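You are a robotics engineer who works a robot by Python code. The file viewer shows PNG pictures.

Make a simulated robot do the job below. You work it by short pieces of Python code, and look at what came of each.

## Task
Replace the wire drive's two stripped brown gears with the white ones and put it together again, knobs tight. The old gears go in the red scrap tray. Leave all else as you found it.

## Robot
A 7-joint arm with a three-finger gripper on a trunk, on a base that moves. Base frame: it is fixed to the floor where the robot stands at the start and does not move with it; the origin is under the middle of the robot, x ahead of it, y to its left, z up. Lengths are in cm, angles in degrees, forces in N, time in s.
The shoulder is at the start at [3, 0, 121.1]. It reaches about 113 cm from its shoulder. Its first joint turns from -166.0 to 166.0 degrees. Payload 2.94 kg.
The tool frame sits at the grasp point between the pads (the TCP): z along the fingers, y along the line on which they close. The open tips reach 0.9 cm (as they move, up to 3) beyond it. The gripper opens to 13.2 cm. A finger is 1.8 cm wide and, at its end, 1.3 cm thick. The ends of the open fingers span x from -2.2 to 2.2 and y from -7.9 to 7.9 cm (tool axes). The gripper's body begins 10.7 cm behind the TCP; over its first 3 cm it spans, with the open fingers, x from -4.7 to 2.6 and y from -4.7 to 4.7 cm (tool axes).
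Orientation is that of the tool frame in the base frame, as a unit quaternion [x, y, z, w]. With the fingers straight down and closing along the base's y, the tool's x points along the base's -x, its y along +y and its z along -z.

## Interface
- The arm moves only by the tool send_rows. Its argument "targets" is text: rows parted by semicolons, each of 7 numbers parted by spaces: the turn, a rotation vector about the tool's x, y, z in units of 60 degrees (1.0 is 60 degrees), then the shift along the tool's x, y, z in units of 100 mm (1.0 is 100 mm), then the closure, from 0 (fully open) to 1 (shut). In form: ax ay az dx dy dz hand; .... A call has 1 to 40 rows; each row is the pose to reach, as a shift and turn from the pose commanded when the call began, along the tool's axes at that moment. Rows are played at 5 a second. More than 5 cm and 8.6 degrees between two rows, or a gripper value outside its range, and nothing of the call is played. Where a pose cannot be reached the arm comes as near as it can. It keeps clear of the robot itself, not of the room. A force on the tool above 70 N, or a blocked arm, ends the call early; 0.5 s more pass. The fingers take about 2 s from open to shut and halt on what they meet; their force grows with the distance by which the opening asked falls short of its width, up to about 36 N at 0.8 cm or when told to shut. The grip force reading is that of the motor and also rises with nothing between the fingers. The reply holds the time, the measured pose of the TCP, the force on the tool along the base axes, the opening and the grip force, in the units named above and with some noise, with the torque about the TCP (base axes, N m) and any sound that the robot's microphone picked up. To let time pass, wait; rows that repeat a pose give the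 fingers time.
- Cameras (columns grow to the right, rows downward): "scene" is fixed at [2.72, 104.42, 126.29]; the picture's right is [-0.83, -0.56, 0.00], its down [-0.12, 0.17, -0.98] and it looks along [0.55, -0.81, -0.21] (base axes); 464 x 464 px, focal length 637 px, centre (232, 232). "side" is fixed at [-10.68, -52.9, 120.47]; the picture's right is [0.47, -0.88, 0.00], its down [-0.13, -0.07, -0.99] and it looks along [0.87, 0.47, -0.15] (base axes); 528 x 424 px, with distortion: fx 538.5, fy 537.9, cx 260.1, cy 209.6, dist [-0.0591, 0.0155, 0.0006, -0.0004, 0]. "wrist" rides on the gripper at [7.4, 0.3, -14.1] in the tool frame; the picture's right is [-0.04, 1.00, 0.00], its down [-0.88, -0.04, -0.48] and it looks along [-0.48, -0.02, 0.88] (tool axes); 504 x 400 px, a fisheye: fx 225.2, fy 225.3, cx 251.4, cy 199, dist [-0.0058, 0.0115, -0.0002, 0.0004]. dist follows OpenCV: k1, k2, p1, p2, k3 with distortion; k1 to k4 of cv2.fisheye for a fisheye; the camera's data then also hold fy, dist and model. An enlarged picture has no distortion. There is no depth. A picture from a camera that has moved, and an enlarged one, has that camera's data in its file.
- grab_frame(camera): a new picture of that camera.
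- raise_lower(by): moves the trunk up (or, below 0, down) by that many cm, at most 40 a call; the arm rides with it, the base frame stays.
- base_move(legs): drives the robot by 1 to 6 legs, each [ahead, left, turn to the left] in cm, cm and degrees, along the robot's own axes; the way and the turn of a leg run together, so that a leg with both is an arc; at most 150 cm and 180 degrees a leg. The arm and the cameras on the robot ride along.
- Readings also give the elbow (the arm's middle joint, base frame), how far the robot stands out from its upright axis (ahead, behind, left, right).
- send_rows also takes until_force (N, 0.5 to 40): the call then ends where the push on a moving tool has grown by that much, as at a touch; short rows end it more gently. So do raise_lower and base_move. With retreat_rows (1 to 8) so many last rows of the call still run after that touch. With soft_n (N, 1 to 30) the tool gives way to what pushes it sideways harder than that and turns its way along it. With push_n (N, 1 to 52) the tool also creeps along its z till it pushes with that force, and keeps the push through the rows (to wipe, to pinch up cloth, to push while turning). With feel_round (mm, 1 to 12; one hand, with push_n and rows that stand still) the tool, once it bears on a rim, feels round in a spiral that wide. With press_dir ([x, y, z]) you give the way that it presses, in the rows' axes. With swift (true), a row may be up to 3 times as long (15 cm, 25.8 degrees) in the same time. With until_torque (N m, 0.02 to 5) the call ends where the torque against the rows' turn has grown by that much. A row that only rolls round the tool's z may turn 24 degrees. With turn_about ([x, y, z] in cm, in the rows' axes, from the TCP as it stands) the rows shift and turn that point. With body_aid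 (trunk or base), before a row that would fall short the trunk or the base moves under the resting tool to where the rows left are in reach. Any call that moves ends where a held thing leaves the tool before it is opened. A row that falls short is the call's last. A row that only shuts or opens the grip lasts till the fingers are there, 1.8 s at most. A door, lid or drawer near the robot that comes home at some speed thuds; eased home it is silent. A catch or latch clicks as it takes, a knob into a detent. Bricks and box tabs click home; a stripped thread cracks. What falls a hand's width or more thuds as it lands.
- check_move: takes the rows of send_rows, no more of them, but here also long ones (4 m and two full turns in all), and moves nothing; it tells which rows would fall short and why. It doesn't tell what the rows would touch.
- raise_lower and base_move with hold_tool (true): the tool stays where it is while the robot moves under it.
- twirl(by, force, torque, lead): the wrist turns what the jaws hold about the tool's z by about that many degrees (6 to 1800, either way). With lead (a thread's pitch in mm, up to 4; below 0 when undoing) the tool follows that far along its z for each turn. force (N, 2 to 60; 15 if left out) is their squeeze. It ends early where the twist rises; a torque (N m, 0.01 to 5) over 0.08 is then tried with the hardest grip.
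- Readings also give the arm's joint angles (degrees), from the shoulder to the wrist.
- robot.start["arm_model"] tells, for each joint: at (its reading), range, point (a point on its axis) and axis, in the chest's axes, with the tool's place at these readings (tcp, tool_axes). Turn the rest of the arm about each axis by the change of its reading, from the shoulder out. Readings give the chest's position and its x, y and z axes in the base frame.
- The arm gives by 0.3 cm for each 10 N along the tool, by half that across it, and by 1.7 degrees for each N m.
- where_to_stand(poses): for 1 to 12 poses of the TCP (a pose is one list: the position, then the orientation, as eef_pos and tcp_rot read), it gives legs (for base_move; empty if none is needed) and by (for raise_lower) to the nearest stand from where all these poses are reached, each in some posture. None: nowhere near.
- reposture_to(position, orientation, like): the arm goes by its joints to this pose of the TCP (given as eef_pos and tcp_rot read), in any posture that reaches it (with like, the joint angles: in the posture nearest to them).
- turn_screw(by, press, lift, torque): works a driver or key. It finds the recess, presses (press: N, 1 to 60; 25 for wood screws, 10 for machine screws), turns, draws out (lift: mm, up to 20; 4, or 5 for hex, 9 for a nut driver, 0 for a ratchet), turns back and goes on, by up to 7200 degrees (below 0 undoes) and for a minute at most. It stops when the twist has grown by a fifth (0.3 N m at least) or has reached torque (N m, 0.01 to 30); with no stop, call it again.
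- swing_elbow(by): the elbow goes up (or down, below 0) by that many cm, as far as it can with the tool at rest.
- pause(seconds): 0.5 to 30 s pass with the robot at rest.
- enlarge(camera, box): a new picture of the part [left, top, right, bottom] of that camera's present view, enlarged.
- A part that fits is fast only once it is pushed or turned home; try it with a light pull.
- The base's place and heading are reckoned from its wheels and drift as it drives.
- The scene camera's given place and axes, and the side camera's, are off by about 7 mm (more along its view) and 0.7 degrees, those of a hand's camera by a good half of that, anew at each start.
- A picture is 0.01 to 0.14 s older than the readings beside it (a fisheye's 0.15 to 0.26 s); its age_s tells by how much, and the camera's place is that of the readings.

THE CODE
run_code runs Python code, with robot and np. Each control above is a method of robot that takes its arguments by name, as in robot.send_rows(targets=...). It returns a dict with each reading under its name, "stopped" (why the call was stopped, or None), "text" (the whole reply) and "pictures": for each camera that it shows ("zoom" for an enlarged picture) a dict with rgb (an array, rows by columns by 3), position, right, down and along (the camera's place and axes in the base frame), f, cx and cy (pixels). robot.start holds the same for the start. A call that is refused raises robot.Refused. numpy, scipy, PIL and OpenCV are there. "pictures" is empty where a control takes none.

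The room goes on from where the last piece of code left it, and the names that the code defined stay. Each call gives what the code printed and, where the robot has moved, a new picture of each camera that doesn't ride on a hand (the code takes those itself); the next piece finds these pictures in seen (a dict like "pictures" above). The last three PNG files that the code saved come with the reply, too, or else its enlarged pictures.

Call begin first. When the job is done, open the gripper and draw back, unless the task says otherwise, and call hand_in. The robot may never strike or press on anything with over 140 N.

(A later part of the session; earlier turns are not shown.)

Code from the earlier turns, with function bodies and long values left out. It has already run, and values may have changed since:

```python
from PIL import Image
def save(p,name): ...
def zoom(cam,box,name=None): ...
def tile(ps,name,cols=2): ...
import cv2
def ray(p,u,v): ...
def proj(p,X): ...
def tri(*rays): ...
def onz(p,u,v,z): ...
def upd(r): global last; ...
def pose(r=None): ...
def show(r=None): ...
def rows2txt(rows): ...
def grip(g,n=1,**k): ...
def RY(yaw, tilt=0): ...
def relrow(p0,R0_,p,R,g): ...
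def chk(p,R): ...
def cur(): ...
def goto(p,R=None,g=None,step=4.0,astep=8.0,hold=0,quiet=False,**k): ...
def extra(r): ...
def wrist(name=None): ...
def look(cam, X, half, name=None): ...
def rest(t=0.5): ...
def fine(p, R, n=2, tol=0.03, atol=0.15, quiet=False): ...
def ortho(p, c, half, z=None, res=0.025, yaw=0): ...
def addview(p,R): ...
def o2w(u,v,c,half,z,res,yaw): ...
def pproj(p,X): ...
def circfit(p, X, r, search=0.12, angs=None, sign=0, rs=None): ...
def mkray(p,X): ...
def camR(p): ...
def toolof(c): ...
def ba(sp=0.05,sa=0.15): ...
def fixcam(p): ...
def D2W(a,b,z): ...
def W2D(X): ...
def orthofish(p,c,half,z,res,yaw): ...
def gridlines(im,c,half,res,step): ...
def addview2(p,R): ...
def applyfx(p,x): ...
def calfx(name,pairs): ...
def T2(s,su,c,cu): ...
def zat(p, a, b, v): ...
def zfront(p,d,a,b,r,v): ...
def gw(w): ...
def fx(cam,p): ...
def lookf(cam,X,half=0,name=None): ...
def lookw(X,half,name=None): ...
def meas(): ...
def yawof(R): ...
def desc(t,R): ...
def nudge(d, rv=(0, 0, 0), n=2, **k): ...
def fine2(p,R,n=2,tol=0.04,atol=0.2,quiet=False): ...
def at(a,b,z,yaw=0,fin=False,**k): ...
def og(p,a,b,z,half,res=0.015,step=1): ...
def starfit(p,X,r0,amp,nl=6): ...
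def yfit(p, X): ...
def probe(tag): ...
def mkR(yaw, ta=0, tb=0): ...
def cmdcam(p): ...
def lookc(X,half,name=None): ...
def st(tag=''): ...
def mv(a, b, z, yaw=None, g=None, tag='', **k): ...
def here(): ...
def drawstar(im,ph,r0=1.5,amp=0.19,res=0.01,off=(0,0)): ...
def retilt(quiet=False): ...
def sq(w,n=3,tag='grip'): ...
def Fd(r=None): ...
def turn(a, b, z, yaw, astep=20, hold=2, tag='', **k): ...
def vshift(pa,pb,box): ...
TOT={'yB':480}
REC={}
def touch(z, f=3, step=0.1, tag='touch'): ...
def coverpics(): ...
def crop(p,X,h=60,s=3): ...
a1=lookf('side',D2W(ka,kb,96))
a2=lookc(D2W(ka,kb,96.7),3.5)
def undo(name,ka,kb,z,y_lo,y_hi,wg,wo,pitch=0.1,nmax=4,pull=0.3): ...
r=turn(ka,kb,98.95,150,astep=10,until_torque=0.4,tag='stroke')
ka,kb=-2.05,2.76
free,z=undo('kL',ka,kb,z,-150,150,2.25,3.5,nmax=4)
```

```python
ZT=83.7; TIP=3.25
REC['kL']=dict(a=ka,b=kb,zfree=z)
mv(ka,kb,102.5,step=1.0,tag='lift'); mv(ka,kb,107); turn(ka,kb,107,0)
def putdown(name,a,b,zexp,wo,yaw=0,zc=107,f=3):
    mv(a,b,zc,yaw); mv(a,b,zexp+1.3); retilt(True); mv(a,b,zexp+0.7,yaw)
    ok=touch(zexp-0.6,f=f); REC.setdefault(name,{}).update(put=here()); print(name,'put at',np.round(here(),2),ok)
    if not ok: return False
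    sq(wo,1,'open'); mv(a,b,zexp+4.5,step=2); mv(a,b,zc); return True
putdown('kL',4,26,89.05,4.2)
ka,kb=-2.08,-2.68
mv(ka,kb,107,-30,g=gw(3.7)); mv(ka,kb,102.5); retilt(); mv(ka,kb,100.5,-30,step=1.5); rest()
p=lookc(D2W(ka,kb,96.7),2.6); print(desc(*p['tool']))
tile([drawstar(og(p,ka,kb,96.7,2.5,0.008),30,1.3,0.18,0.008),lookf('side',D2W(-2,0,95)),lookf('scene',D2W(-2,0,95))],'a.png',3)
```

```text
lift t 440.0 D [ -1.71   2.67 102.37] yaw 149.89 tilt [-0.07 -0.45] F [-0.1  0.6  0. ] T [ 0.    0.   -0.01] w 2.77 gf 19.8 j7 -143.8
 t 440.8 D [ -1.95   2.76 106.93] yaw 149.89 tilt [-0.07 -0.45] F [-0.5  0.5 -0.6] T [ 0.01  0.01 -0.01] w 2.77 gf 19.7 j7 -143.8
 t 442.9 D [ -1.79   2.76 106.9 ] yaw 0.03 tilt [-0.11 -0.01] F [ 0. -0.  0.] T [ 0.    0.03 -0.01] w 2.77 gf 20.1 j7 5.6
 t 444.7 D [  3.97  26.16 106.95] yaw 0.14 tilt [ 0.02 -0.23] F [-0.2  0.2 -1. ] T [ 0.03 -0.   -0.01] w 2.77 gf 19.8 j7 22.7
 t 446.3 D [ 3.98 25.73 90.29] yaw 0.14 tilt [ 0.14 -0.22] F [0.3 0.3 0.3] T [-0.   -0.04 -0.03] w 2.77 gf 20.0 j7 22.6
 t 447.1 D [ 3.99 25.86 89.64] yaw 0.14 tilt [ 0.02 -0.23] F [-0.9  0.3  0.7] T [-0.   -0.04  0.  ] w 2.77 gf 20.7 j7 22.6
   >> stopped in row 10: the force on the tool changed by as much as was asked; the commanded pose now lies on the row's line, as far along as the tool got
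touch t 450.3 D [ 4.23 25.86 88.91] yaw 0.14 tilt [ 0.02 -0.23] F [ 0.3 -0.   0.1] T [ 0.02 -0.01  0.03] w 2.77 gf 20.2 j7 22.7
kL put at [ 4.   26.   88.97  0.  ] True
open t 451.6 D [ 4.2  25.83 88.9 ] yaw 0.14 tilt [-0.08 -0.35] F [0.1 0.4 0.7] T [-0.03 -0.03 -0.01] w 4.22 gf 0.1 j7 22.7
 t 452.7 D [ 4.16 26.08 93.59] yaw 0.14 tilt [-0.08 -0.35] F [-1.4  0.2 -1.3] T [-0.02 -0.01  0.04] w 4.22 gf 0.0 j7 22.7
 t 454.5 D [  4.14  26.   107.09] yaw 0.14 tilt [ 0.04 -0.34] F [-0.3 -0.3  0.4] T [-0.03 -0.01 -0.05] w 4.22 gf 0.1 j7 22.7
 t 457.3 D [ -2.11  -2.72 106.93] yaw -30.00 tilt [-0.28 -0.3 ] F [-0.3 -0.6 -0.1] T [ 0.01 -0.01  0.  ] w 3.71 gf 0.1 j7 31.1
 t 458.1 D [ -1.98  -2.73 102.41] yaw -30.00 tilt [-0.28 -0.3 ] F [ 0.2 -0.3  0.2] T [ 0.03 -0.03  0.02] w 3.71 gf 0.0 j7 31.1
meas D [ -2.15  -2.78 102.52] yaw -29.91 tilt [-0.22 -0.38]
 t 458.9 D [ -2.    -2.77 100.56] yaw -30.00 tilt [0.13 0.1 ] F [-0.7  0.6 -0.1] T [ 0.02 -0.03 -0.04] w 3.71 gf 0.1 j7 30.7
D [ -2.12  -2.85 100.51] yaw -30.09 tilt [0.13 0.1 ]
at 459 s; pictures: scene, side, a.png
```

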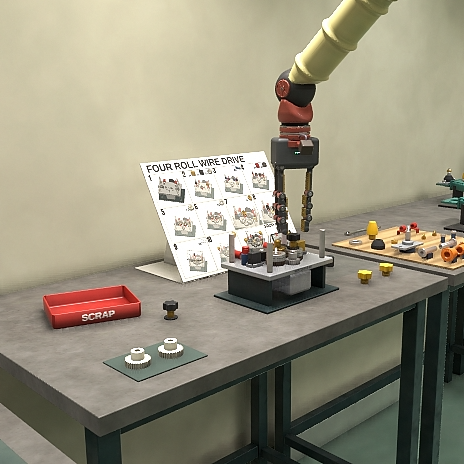

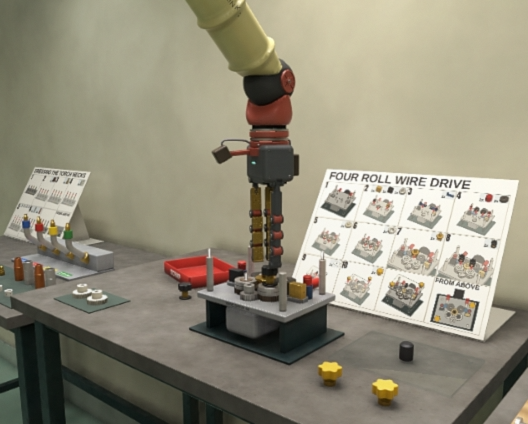

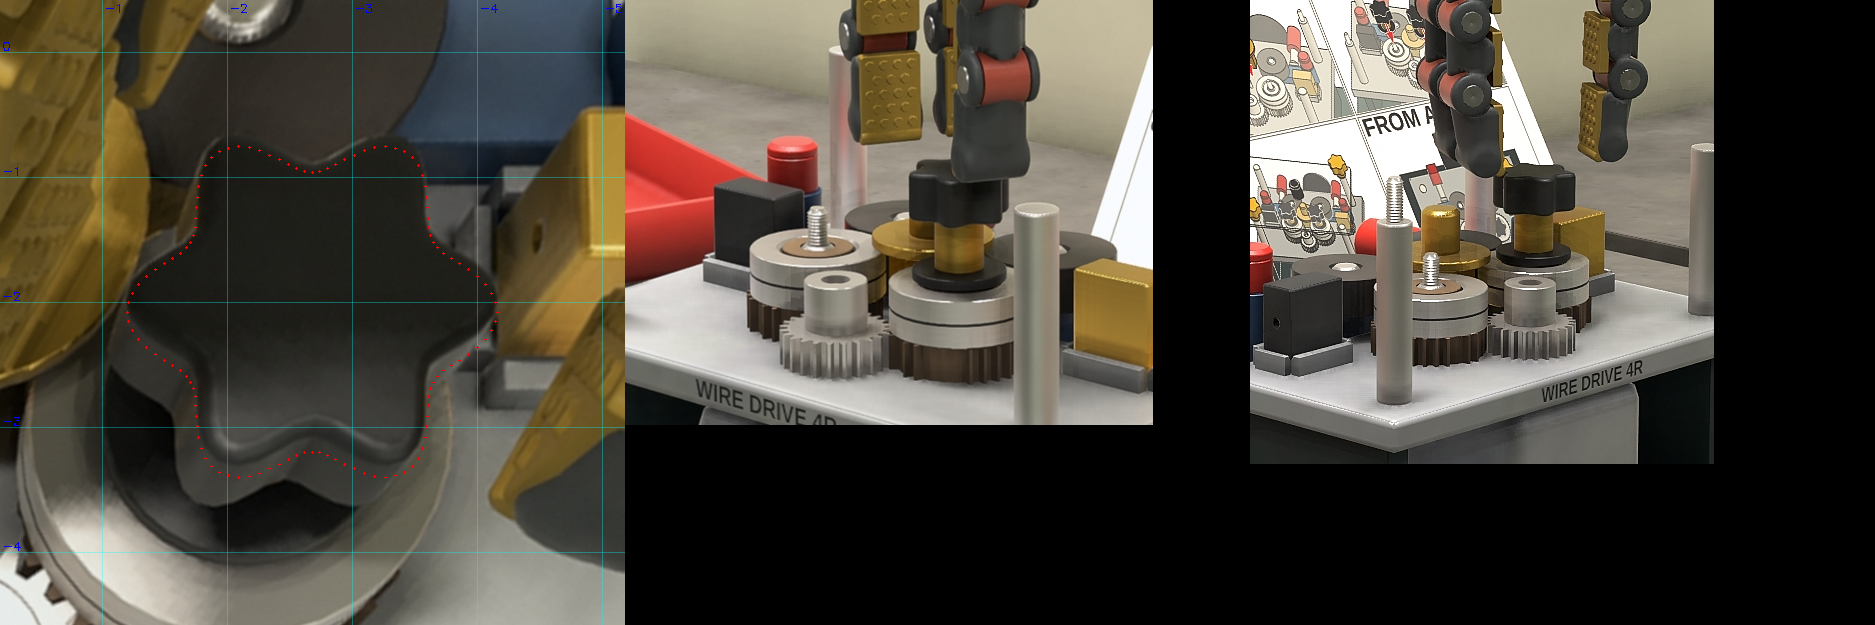

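```python
ka,kb=-2.02,-2.66
r=mv(ka,kb,99.0,-30,step=0.4,until_force=4); rest()
assert not r['stopped']
sq(2.0)
for y in (-26,-18,-5):
    r=turn(ka,kb,99.0,y,astep=4,until_torque=0.8,tag='y%g'%y); assert not r['stopped']
sq(2.35); r=turn(ka,kb,99.05,150,astep=10,until_torque=0.4,tag='stroke'); TOT['kR']=180
if not r['stopped']: free,z=undo('kR',ka,kb,99.05,-150,150,2.25,3.5,nmax=6)
tile([lookf('side',D2W(ka,kb,96)),lookf('scene',D2W(ka,kb,96)),lookc(D2W(ka,kb,96.7),3.5)],'a.png',3)
```

```text
t 460.7 D [-1.87 -2.74 99.06] yaw -30.00 tilt [0.13 0.1 ] F [-0.1 -0.   0.3] T [ 0.01 -0.01  0.  ] w 3.71 gf 0.0 j7 30.7
grip t 463.1 D [-1.97 -2.75 99.  ] yaw -30.00 tilt [0.13 0.1 ] F [ 1.  -0.7  0.2] T [-0.01 -0.06 -0.06] w 2.82 gf 27.8 j7 30.8
y-26 t 463.8 D [-1.96 -2.75 99.01] yaw -26.34 tilt [0.01 0.11] F [-1.  -1.9 -0.1] T [ 0.02 -0.05 -0.24] w 2.82 gf 27.7 j7 27.2
y-18 t 464.7 D [-1.95 -2.74 99.01] yaw -18.18 tilt [0.01 0.11] F [-1.  -2.2 -0.1] T [-0.01 -0.   -0.18] w 2.82 gf 27.5 j7 19.0
y-5 t 466.0 D [-1.95 -2.75 99.01] yaw -4.82 tilt [0.21 0.36] F [-0.3 -1.1  0.1] T [-0.04 -0.02 -0.04] w 2.82 gf 27.9 j7 5.3
grip t 467.4 D [-1.95 -2.75 99.01] yaw -4.82 tilt [0.21 0.24] F [ 0.7 -0.1 -0.2] T [ 0.02 -0.04  0.  ] w 2.82 gf 15.2 j7 5.3
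stroke t 471.1 D [-1.96 -2.62 98.98] yaw 150.26 tilt [-0.19  0.26] F [-1.2  1.8 -0.6] T [ 0.07  0.08 -0.03] w 2.82 gf 15.7 j7 -149.6
open t 472.8 D [-1.84 -2.75 99.06] yaw 150.26 tilt [-0.21  0.15] F [-0.1 -0.2 -0.2] T [-0.01 -0.02 -0.01] w 3.48 gf 0.0 j7 -149.6
back t 477.2 D [-1.87 -2.7  99.17] yaw -150.08 tilt [-0.02  0.36] F [-0.2  0.1 -0.2] T [ 0.03  0.02 -0.01] w 3.48 gf 0.1 j7 150.5
grip t 479.3 D [-1.98 -2.67 99.04] yaw -150.19 tilt [-0.12  0.32] F [-1.7  1.7  0.1] T [ 0.02  0.01 -0.01] w 2.79 gf 20.4 j7 150.5
stroke t 483.7 D [-1.85 -2.68 99.07] yaw 150.00 tilt [-0.06  0.36] F [-0.9  2.2 -0. ] T [-0.1   0.13 -0.07] w 2.79 gf 20.4 j7 -149.7
pull t 484.7 D [-1.85 -2.68 99.07] yaw 150.00 tilt [-0.06  0.36] F [-1.1  2.  -7.8] T [-0.11  0.1  -0.01] w 2.79 gf 21.0 j7 -149.7
relax t 485.2 D [-1.85 -2.68 99.07] yaw 150.00 tilt [-0.06  0.36] F [-0.5  1.9  1.4] T [-0.09  0.15  0.02] w 2.79 gf 20.5 j7 -149.7
open t 486.8 D [-1.77 -2.64 99.09] yaw 150.00 tilt [-0.17  0.38] F [ 0.2 -0.2 -0.2] T [ 0.01  0.   -0.03] w 3.48 gf 0.0 j7 -149.7
back t 491.2 D [-1.78 -2.68 99.1 ] yaw -150.08 tilt [0.07 0.15] F [-0.3 -0.7  0. ] T [-0.01 -0.02 -0.01] w 3.48 gf 0.0 j7 150.6
grip t 492.7 D [-1.99 -2.65 99.26] yaw -150.08 tilt [-0.16  0.43] F [-1.3  1.5  0.2] T [ 0.02  0.   -0.01] w 2.82 gf 20.3 j7 150.6
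stroke t 497.0 D [-1.88 -2.57 99.13] yaw 150.26 tilt [-0.19  0.26] F [-1.5  1.5  2.7] T [-0.16  0.14 -0.06] w 2.82 gf 20.5 j7 -150.0
pull t 498.1 D [-1.88 -2.57 99.14] yaw 150.26 tilt [-0.17  0.37] F [-0.9  1.7 -5.2] T [-0.13  0.11  0.06] w 2.82 gf 20.4 j7 -149.9
relax t 498.6 D [-1.88 -2.57 99.14] yaw 150.11 tilt [-0.17  0.38] F [-2.5  2.1 -0.1] T [-0.15  0.19  0.02] w 2.82 gf 20.7 j7 -149.8
open t 500.3 D [-1.77 -2.71 99.3 ] yaw 150.00 tilt [0.09 0.57] F [0.  0.1 0. ] T [0.05 0.03 0.01] w 3.49 gf 0.0 j7 -149.9
back t 504.7 D [-1.8  -2.76 99.28] yaw -149.97 tilt [-0.08  0.21] F [ 0.2 -0.2  0.1] T [ 0.01  0.   -0.02] w 3.49 gf 0.0 j7 150.5
grip t 506.7 D [-1.75 -2.6  99.32] yaw -149.85 tilt [0.01 0.62] F [0.4 3.6 0.9] T [ 0.15 -0.04  0.04] w 2.81 gf 21.0 j7 150.0
stroke t 511.0 D [-1.75 -2.74 99.22] yaw 150.00 tilt [-0.1   0.13] F [1.4 0.8 0.4] T [-0.22  0.12  0.05] w 2.81 gf 20.5 j7 -149.5
pull t 512.1 D [-1.75 -2.74 99.22] yaw 150.00 tilt [-0.19  0.26] F [ 1.6  0.6 -5.6] T [-0.2   0.08  0.03] w 2.81 gf 20.9 j7 -149.4
relax t 512.6 D [-1.75 -2.74 99.22] yaw 150.00 tilt [-0.19  0.26] F [ 1.7 -0.2  0.4] T [-0.19  0.15  0.02] w 2.81 gf 19.9 j7 -149.4
open t 514.1 D [-1.86 -2.71 99.25] yaw 150.00 tilt [-0.21  0.15] F [-0.2 -0.1  0.2] T [0.03 0.03 0.01] w 3.47 gf 0.0 j7 -149.3
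back t 518.3 D [-2.03 -2.7  99.31] yaw -150.19 tilt [0.01 0.62] F [-0.5 -0.1  0.1] T [ 0.02 -0.02  0.01] w 3.47 gf 0.1 j7 150.3
grip t 519.9 D [-1.92 -2.67 99.28] yaw -149.97 tilt [-0.1   0.58] F [-1.   1.7  0.4] T [-0.02  0.05  0.05] w 2.81 gf 17.9 j7 150.2
stroke t 524.3 D [-1.88 -2.65 99.29] yaw 150.26 tilt [0.03 0.23] F [0.2 0.8 0. ] T [ 0.03 -0.01 -0.01] w 2.81 gf 17.9 j7 -149.4
pull t 525.3 D [-1.88 -2.65 99.29] yaw 150.11 tilt [0.17 0.32] F [-0.8  1.7 -7.6] T [0.01 0.01 0.03] w 2.81 gf 17.7 j7 -149.5
relax t 525.8 D [-1.88 -2.65 99.29] yaw 150.11 tilt [0.17 0.32] F [-0.8  2.  -0.8] T [0.06 0.1  0.03] w 2.81 gf 17.3 j7 -149.5
open t 527.4 D [-1.86 -2.69 99.38] yaw 150.11 tilt [0.04 0.23] F [-0.1  0.1  0.2] T [-0.02 -0.04  0.  ] w 3.47 gf 0.1 j7 -149.5
back t 531.8 D [-2.05 -2.8  99.44] yaw -150.08 tilt [-0.02  0.36] F [-0.4 -0.4  0.1] T [-0.01 -0.   -0.03] w 3.47 gf 0.1 j7 150.4
grip t 533.5 D [-2.08 -2.76 99.46] yaw -150.08 tilt [-0.16  0.43] F [-1.2  1.4  0.2] T [ 0.05 -0.02 -0.02] w 2.8 gf 20.6 j7 150.5
stroke t 538.0 D [-1.89 -2.76 99.51] yaw 150.25 tilt [-0.25  0.62] F [-0.5  1.   0.6] T [0.08 0.02 0.01] w 2.8 gf 20.9 j7 -150.2
pull t 539.0 D [-1.9  -2.75 99.7 ] yaw 150.26 tilt [-0.06  0.36] F [-0.3  0.3 -0. ] T [ 0.05 -0.03 -0.01] w 2.8 gf 20.5 j7 -149.9
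pull2 t 540.1 D [-2.   -2.75 99.92] yaw 150.26 tilt [-0.06  0.36] F [ 0.  -0.1 -0.3] T [-0.01 -0.01  0.02] w 2.8 gf 20.3 j7 -149.9
FREE after 1680 z 99.46666666666664
at 540 s; pictures: scene, side, a.png
```

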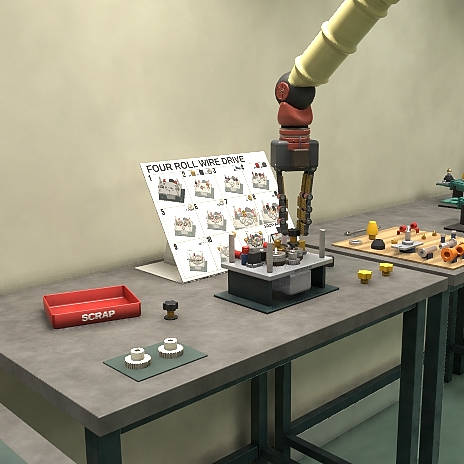

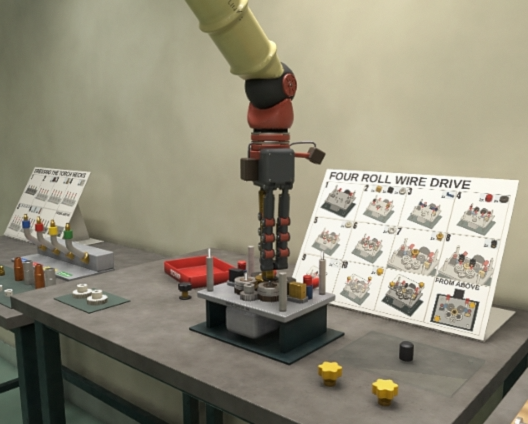

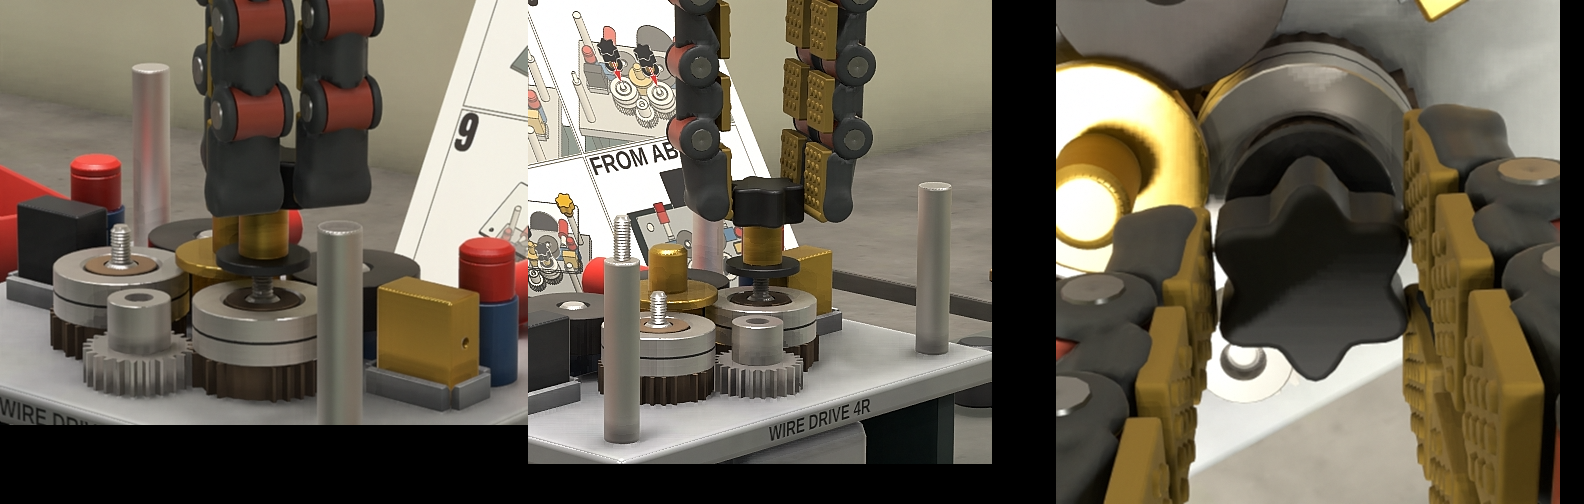

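```python
REC['kR']=dict(a=ka,b=kb,zfree=z)
mv(ka,kb,102.5,step=1.0,tag='lift'); mv(ka,kb,107); turn(ka,kb,107,0)
putdown('kR',4,18.5,89.1,4.2)
mv(6.5,0,107,g=gw(7)); mv(6.5,0,102); rest(); q2=lookc(D2W(-1,0,93.5),6)
Image.fromarray(og(q2,-1,0,93.3,6,0.012)).save('a.png')
s1=lookf('side',D2W(0,0,94)); s2=lookf('scene',D2W(0,0,94)); REC['open2']=dict(q=q2,s1=s1,s2=s2)
def big(p,s=1.7): return cv2.resize(np.asarray(p['rgb']).astype(np.uint8),None,fx=s,fy=s,interpolation=cv2.INTER_CUBIC)
tile([big(s1),big(s2)],'b.png')
mv(-8,0,103); rest(); q3=lookc(D2W(-1,0,93),4.5); mv(14,0,103); rest(); q4=lookc(D2W(0,0,93),4.5); tile([q3,q4],'c.png')
```

```text
lift t 541.2 D [ -1.96  -2.76 102.59] yaw 150.26 tilt [-0.06  0.36] F [-0.8  0.7  0.6] T [-0.   -0.04 -0.04] w 2.8 gf 20.3 j7 -149.9
 t 542.1 D [ -2.02  -2.8  107.01] yaw 150.26 tilt [-0.06  0.36] F [ 0.5 -0.5 -1.2] T [-0.02 -0.01  0.  ] w 2.8 gf 21.2 j7 -149.9
 t 544.2 D [ -1.87  -2.8  107.05] yaw 0.27 tilt [0.2  0.25] F [-0.2 -0.  -0.6] T [-0.01 -0.02  0.02] w 2.8 gf 20.5 j7 0.3
 t 546.0 D [  3.94  18.24 107.21] yaw 0.38 tilt [0.19 0.37] F [-1.1 -0.4 -0.2] T [ 0.04 -0.04 -0.02] w 2.8 gf 20.5 j7 16.7
 t 548.1 D [ 4.09 18.61 90.43] yaw -0.09 tilt [-0.01  0.11] F [-0.4  0.9  0.3] T [ 0.   -0.02  0.03] w 2.8 gf 20.6 j7 17.2
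 t 549.4 D [ 3.99 18.4  89.89] yaw -0.09 tilt [-0.01  0.11] F [-0.2 -1.4 -0.3] T [ 0.02 -0.01  0.  ] w 2.8 gf 20.6 j7 17.2
   >> stopped in row 10: the force on the tool changed by as much as was asked; the commanded pose now lies on the row's line, as far along as the tool got
touch t 552.5 D [ 3.99 18.58 89.06] yaw -0.09 tilt [-0.01  0.11] F [ 0.   0.2 -0.1] T [ 0.   -0.02  0.03] w 2.8 gf 20.4 j7 17.3
kR put at [ 4.   18.5  89.08  0.  ] True
open t 553.9 D [ 4.   18.54 89.07] yaw -0.09 tilt [0. 0.] F [ 0.3 -0.3  0.1] T [ 0.02  0.02 -0.03] w 4.19 gf 0.0 j7 17.3
 t 554.9 D [ 4.12 18.41 93.63] yaw -0.09 tilt [-0.01  0.11] F [ 0.2 -0.7 -0.8] T [-0.03 -0.03 -0.01] w 4.19 gf 0.0 j7 17.3
 t 556.8 D [  4.12  18.43 107.  ] yaw -0.09 tilt [0. 0.] F [-0.3 -0.4  0. ] T [-0.02 -0.02  0.  ] w 4.19 gf 0.1 j7 17.3
 t 558.9 D [  6.84  -0.17 106.97] yaw -0.09 tilt [-0.11 -0.01] F [ 0.8  0.6 -0.3] T [ 0.04 -0.02 -0.01] w 6.99 gf 0.0 j7 2.9
 t 559.8 D [  6.68  -0.06 101.84] yaw -0.20 tilt [0. 0.] F [-0.7 -0.7 -0.7] T [0.02 0.02 0.02] w 6.99 gf 0.0 j7 2.9
 t 562.2 D [ -7.77  -0.13 103.09] yaw -0.20 tilt [0. 0.] F [-0.5 -0.3  0.1] T [-0.01  0.02  0.01] w 6.99 gf 0.0 j7 3.5
 t 564.5 D [ 14.15  -0.32 103.3 ] yaw -0.20 tilt [0. 0.] F [ 0.6 -0.7  0.2] T [-0.02 -0.04 -0.03] w 6.99 gf 0.0 j7 2.6
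at 565 s; pictures: scene, side, a.png, b.png, c.png
```

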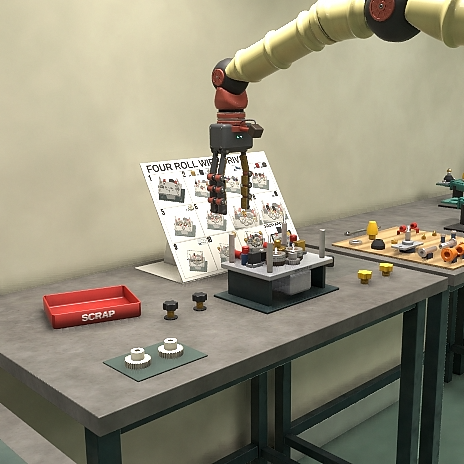

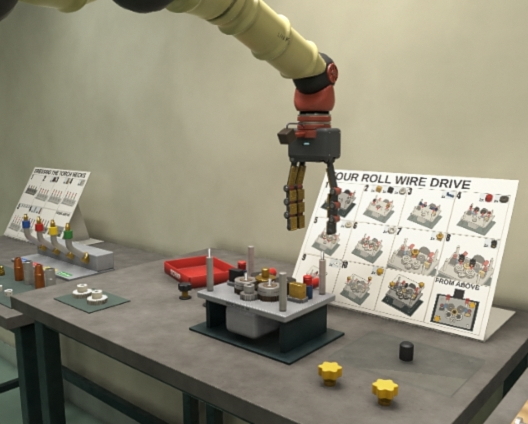

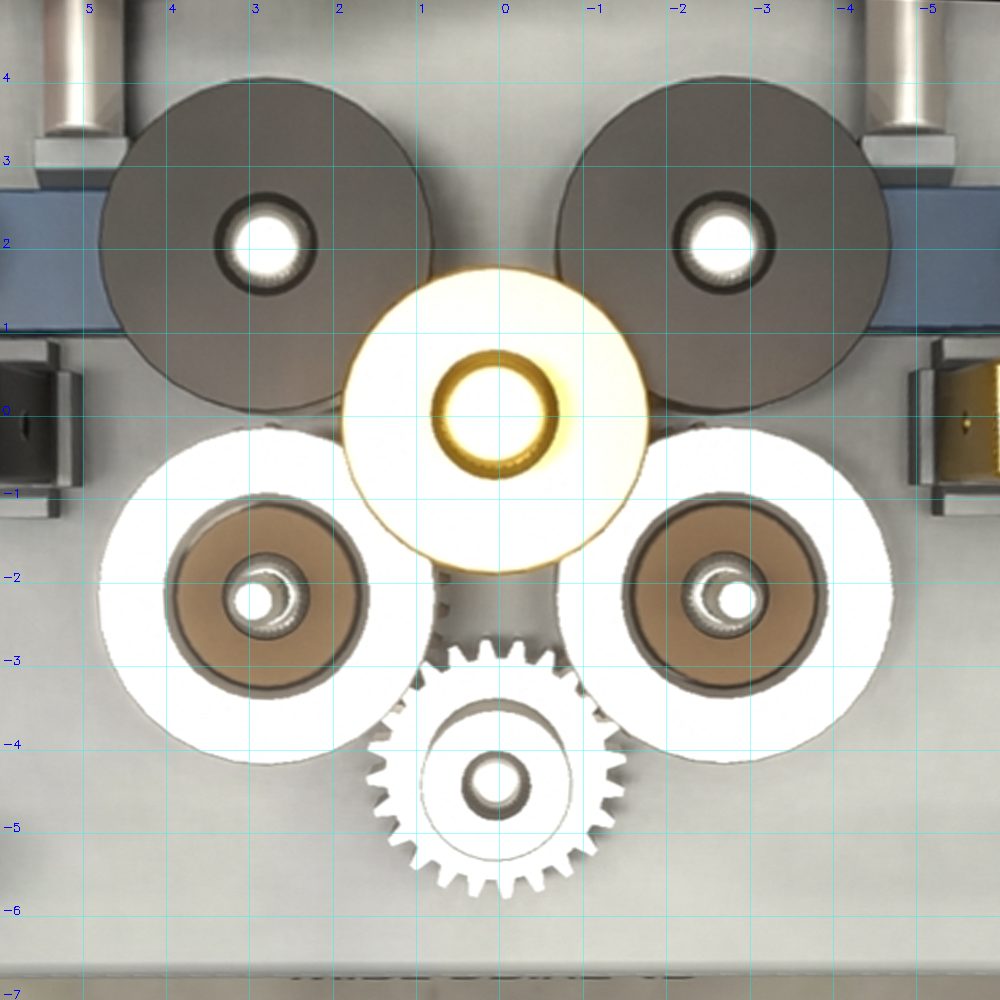

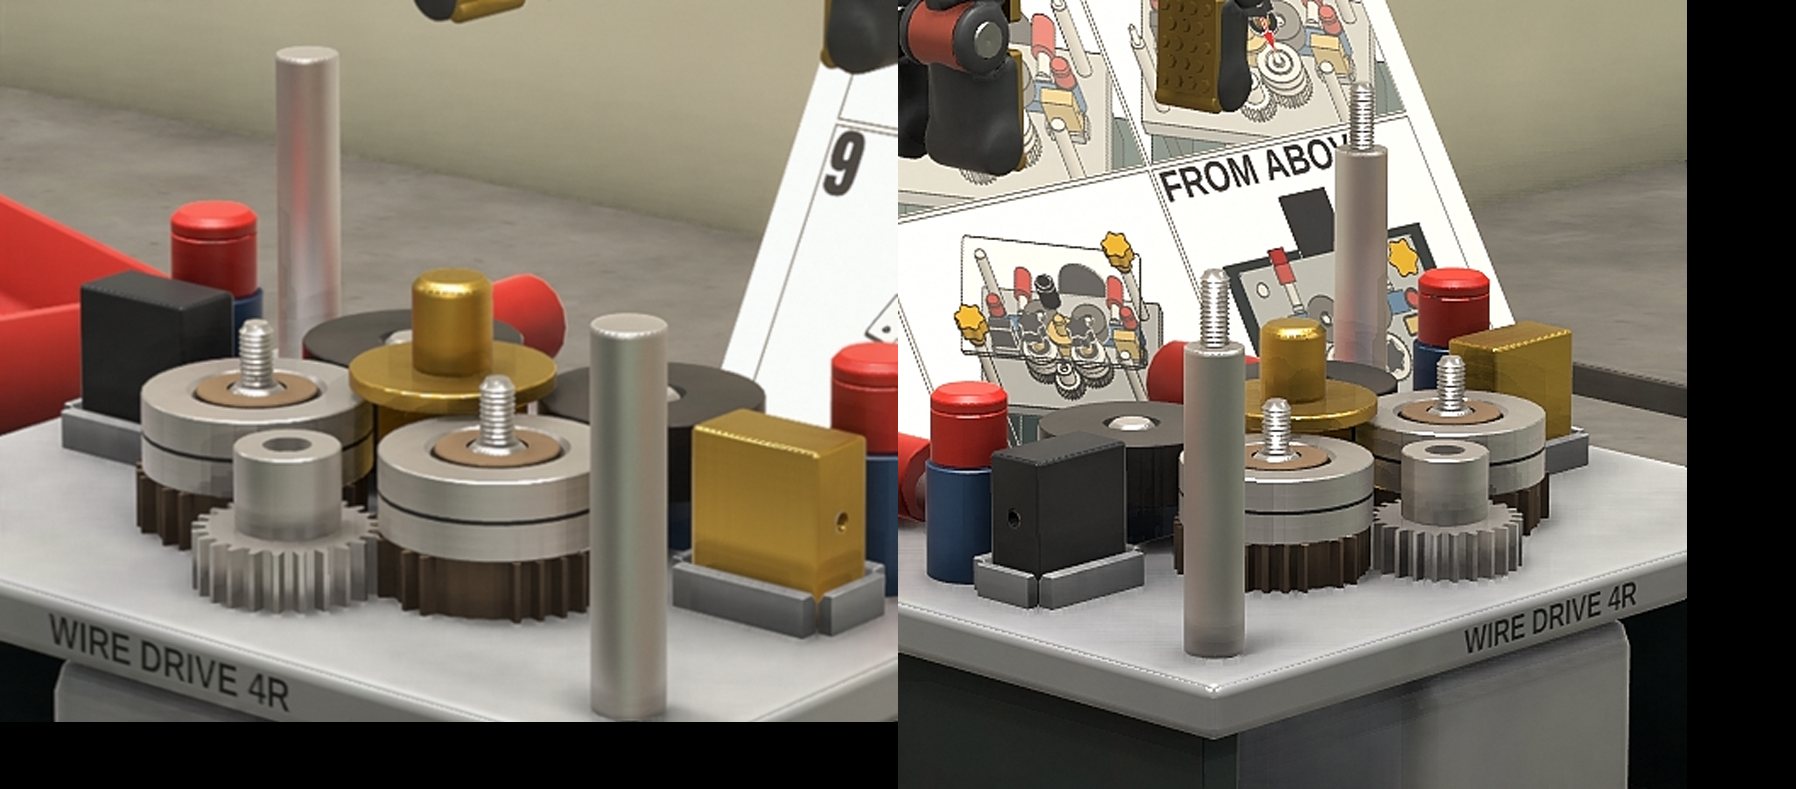

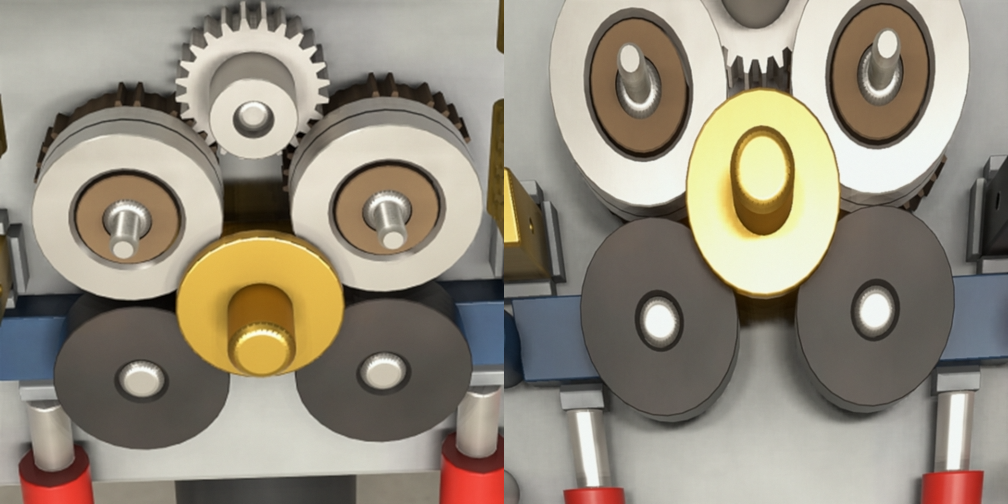

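```python
def cfit(p,a,b,z,r,s=0.2,**k):
    X=circfit(p,D2W(a,b,z),r,s,rs=r,**k)[0]; X,rr,e,sh=circfit(p,X,r,0.08,**k); return W2D(X),round(rr,3),round(sh,2)
def drawc(im,c,half,res,circles):
    n=im.shape[0]
    for (a,b,r) in circles:
        cv2.circle(im,(int(((n-1)/2-(b-c[1])/res)*16),int(((n-1)/2-(a-c[0])/res)*16)),int(r/res*16),(255,0,0),1,cv2.LINE_AA,4)
    return im
def ogc(p,a,b,z,half,res,circles): return drawc(og(p,a,b,z,half,res),(a,b),half,res,circles)
for n,(a,b,z,r) in dict(ringL=(-2.1,2.73,93.27,2.0),ringR=(-2.1,-2.73,93.27,2.0),rollL=(2.1,2.73,93.3,2.0),rollR=(2.1,-2.73,93.3,2.0),disc=(0,0,93.85,1.8),studL=(-2.1,2.73,94.5,0.21),studR=(-2.1,-2.73,94.5,0.21)).items():
    print(n,[cfit(q,a,b,z,r) for q in (q2,q3,q4)])
mv(0,0,104,-90,g=gw(2.6)); mv(0,0,101); retilt(); mv(0,0,99.5,-90); rest()
p=lookc(D2W(0,0,94.5),3); print(desc(*p['tool'])); f1=cfit(p,0,0,95.5,0.52); f2=cfit(p,0,0,93.85,1.8); print(f1,f2)
tile([ogc(p,0,0,95.5,2.5,0.01,[(*f1[0][:2],f1[1])]),lookf('side',D2W(0,0,95)),lookf('scene',D2W(0,0,95))],'a.png',3)
```

```text
ringL [(array([-2.16,  2.8 , 93.27]), np.float64(2.007), np.float64(1.0)), (array([-1.96,  2.83, 93.27]), np.float64(1.986), np.float64(1.0)), (array([-2.29,  2.8 , 93.27]), np.float64(1.993), np.float64(1.0))]
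ringR [(array([-2.14, -2.7 , 93.27]), np.float64(2.007), np.float64(1.0)), (array([-1.94, -2.6 , 93.27]), np.float64(1.983), np.float64(1.0)), (array([-2.26, -2.65, 93.27]), np.float64(1.986), np.float64(1.0))]
rollL [(array([ 2.06,  2.8 , 93.3 ]), np.float64(2.017), np.float64(0.97)), (array([ 2.18,  2.84, 93.3 ]), np.float64(1.974), np.float64(0.99)), (array([ 1.92,  2.84, 93.3 ]), np.float64(1.972), np.float64(1.0))]
rollR [(array([ 2.07, -2.69, 93.3 ]), np.float64(2.018), np.float64(1.0)), (array([ 2.19, -2.59, 93.3 ]), np.float64(1.978), np.float64(1.0)), (array([ 1.92, -2.66, 93.3 ]), np.float64(1.968), np.float64(1.0))]
disc [(array([-0.09,  0.06, 93.85]), np.float64(1.795), np.float64(0.99)), (array([ 0.01,  0.12, 93.85]), np.float64(1.77), np.float64(1.0)), (array([-0.18,  0.08, 93.85]), np.float64(1.783), np.float64(1.0))]
studL [(array([-2.15,  2.8 , 94.5 ]), np.float64(0.208), np.float64(1.0)), (array([-1.97,  2.83, 94.5 ]), np.float64(0.2), np.float64(1.0)), (array([-2.27,  2.81, 94.5 ]), np.float64(0.201), np.float64(1.0))]
studR [(array([-2.14, -2.7 , 94.5 ]), np.float64(0.207), np.float64(1.0)), (array([-1.96, -2.6 , 94.5 ]), np.float64(0.199), np.float64(1.0)), (array([-2.26, -2.65, 94.5 ]), np.float64(0.2), np.float64(1.0))]
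 t 568.6 D [  0.09  -0.08 103.98] yaw -89.98 tilt [-0.02  0.16] F [-0.2 -0.1  0.7] T [-0.    0.01  0.04] w 2.6 gf 0.1 j7 92.8
 t 569.3 D [  0.23   0.04 100.87] yaw -89.89 tilt [-0.11  0.23] F [ 0.3 -0.  -0.5] T [-0.04 -0.01 -0.01] w 2.6 gf 0.1 j7 92.8
meas D [  0.12  -0.07 100.93] yaw -90.01 tilt [-0.11  0.06]
 t 569.9 D [ 0.13  0.01 99.38] yaw -89.98 tilt [-0.18  0.14] F [-0.1  0.6 -0.9] T [-0.04 -0.02  0.  ] w 2.56 gf 0.1 j7 92.8
D [ 0.13 -0.04 99.62] yaw -90.06 tilt [-0.07  0.22]
(array([ 0.08, -0.  , 95.5 ]), np.float64(0.5), np.float64(0.97)) (array([ 0.01, -0.01, 93.85]), np.float64(1.782), np.float64(1.0))
at 570 s; pictures: scene, side, a.png
```

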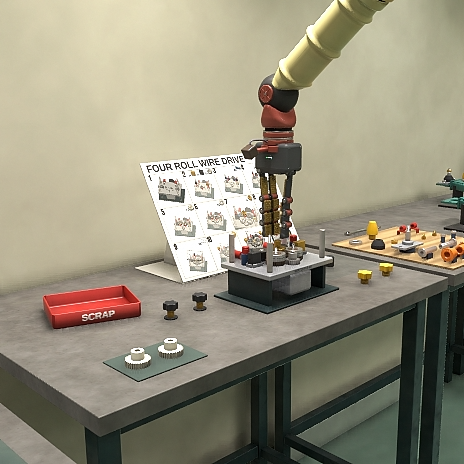

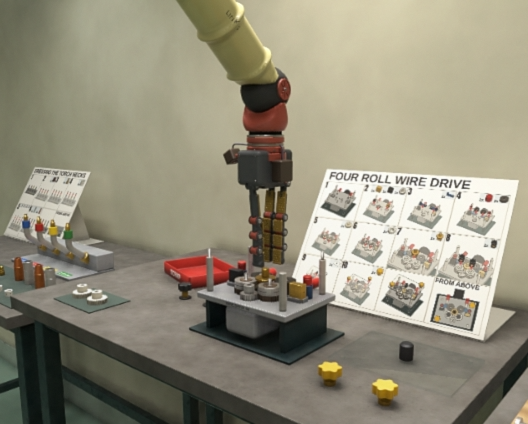

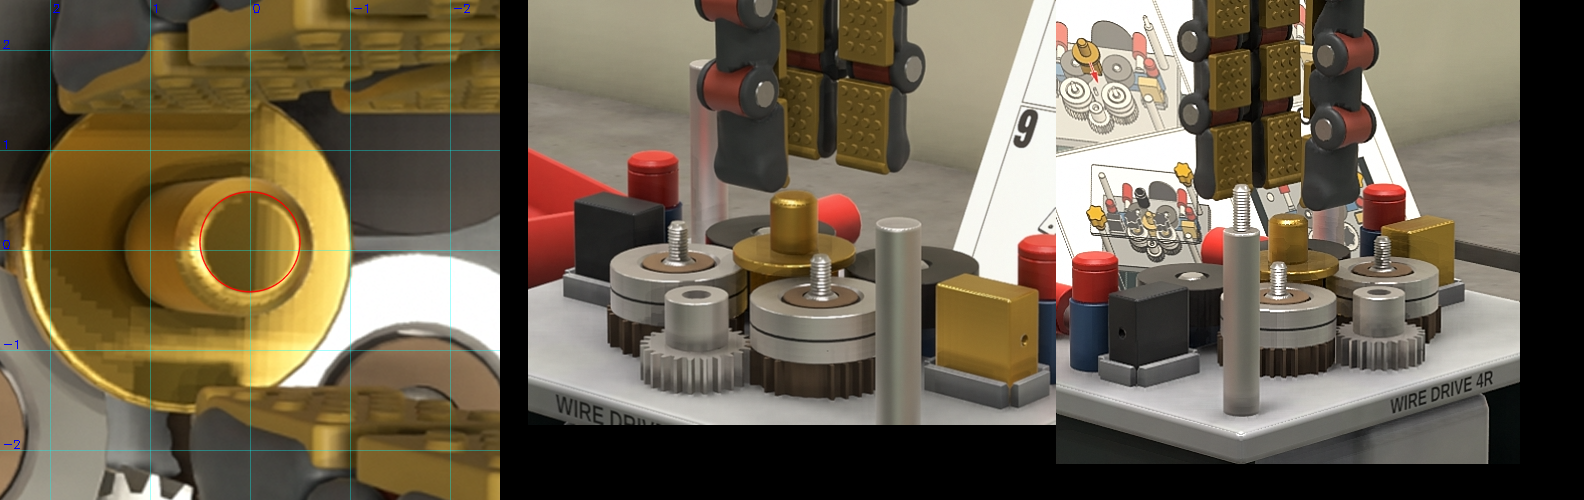

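```python
r=mv(0,0,97.45,-90,step=0.4,until_force=4); assert not r['stopped']
sq(0.7)
g0=lookc(D2W(0,0,94),5.5); REC['guide']=dict(take=here(),img=g0,s=lookf('side',D2W(0,0,95)),c=lookf('scene',D2W(0,0,95)))
for z in (97.7,98.2,99.0,100.2):
    r=mv(0,0,z,step=0.2,until_force=8,hold=2)
    if r['stopped']: break
REC['guide'].update(s2=lookf('side',D2W(0,0,95)),c2=lookf('scene',D2W(0,0,95)),w2=lookc(D2W(0,0,95),5.5))
tile([g0,REC['guide']['s2'],REC['guide']['c2']],'a.png',3)
```

```text
t 572.0 D [ 0.07 -0.05 97.44] yaw -89.98 tilt [-0.11  0.23] F [-0.3 -0.2  0. ] T [-0.06  0.02  0.03] w 2.62 gf 0.0 j7 92.8
grip t 574.3 D [ 0.05 -0.04 97.46] yaw -89.98 tilt [-0.18  0.14] F [0.  0.3 0.2] T [ 0.06 -0.01 -0.02] w 1.25 gf 19.4 j7 92.8
 t 575.2 D [ 0.14 -0.14 97.67] yaw -89.98 tilt [-0.18  0.14] F [-0.   0.1 -0.4] T [0.04 0.01 0.01] w 1.25 gf 19.7 j7 92.9
 t 576.4 D [ 0.11 -0.05 97.98] yaw -89.98 tilt [-0.18  0.14] F [-0.2 -0.2 -1. ] T [ 0.   -0.05 -0.02] w 1.25 gf 20.3 j7 92.9
 t 577.8 D [ 0.14  0.07 98.95] yaw -89.98 tilt [-0.18  0.14] F [ 0.2  0.1 -0.5] T [ 0.01 -0.05 -0.01] w 1.25 gf 20.2 j7 92.9
 t 579.6 D [  0.11  -0.03 100.14] yaw -89.98 tilt [-0.18  0.14] F [-0.3  0.1 -0.8] T [ 0.03  0.02 -0.05] w 1.25 gf 19.9 j7 92.9
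at 580 s; pictures: scene, side, a.png
```

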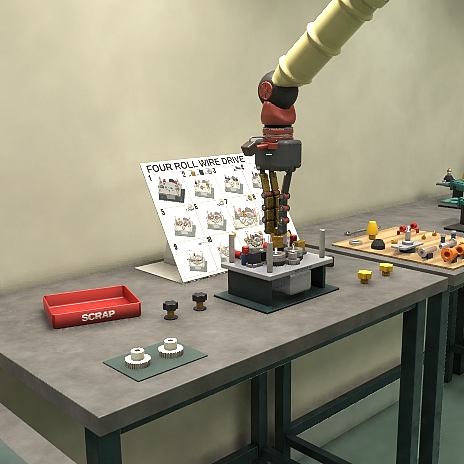

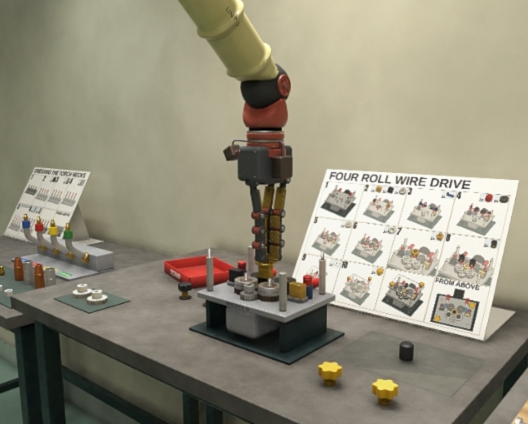

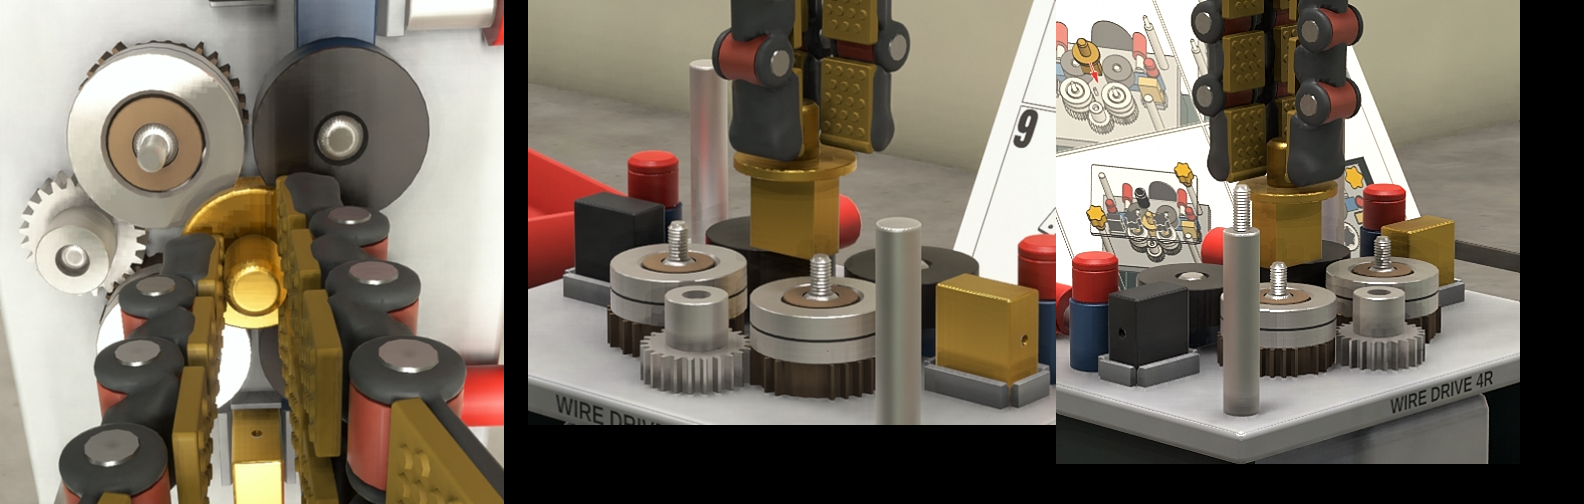

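```python
mv(0,0,107,step=2)
REC['guide'].update(s3=lookf('side',D2W(0,0,103)),c3=lookf('scene',D2W(0,0,103)))
putdown('guide',-4,22,89.95,2.8,yaw=-90,f=2.5)
t1=lookf('side',D2W(-4,22,86)); t2=lookf('scene',D2W(-4,22,86))
mv(6.5,0,107,0,g=gw(7)); mv(6.5,0,102); rest(); q5=lookc(D2W(-1,0,93.5),6)
Image.fromarray(og(q5,-1,0,93.3,6,0.012)).save('a.png')
tile([REC['guide']['s3'],REC['guide']['c3'],t1,t2,lookf('side',D2W(0,0,94)),lookf('scene',D2W(0,0,94))],'b.png')
```

```text
t 581.0 D [  0.18   0.02 106.92] yaw -89.98 tilt [-0.25  0.05] F [-0.6  0.2 -1. ] T [-0.01  0.01  0.04] w 1.25 gf 19.5 j7 92.9
 t 583.4 D [ -4.06  21.99 106.84] yaw -89.98 tilt [-0.18  0.14] F [ 0.2 -0.6 -0.6] T [0.   0.04 0.  ] w 1.25 gf 20.1 j7 111.9
 t 585.3 D [-3.72 21.89 91.11] yaw -89.82 tilt [-0.18  0.14] F [-0.5  0.8 -2. ] T [-0.   -0.03 -0.02] w 1.25 gf 20.3 j7 111.7
 t 586.2 D [-3.79 21.97 90.57] yaw -90.05 tilt [ 0.57 -0.02] F [ 0.2  0.4 -1.7] T [-0.01 -0.    0.03] w 1.25 gf 19.6 j7 112.1
   >> stopped in row 9: the force on the tool changed by as much as was asked; the commanded pose now lies on the row's line, as far along as the tool got
touch t 589.2 D [-3.85 22.08 89.9 ] yaw -90.05 tilt [0.48 0.05] F [-0.6 -0.2 -0.5] T [-0.03 -0.04  0.05] w 1.25 gf 20.1 j7 112.3
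guide put at [ -4.    22.    89.88 -90.  ] True
open t 590.5 D [-3.71 21.89 89.79] yaw -90.05 tilt [ 0.5  -0.11] F [ 0.5  0.1 -0.1] T [-0.01  0.01 -0.01] w 2.82 gf 0.1 j7 112.3
 t 591.5 D [-3.91 21.87 94.45] yaw -90.05 tilt [0.48 0.05] F [0.5 0.3 0.8] T [-0.04  0.04 -0.01] w 2.82 gf 0.0 j7 112.3
 t 593.5 D [ -4.03  21.77 107.09] yaw -90.05 tilt [ 0.5  -0.11] F [ 0.2 -0.2 -0.4] T [-0.01 -0.01  0.03] w 2.82 gf 0.0 j7 112.1
 t 597.0 D [  6.65  -0.12 106.96] yaw -0.20 tilt [0.11 0.01] F [0.9 0.5 1. ] T [-0.04 -0.04  0.  ] w 6.96 gf 0.1 j7 2.9
 t 598.5 D [  6.68  -0.18 101.99] yaw -0.20 tilt [0.11 0.01] F [ 0.3 -0.1  0.1] T [-0.01  0.02  0.04] w 6.96 gf 0.0 j7 2.9
at 599 s; pictures: scene, side, a.png, b.png
```

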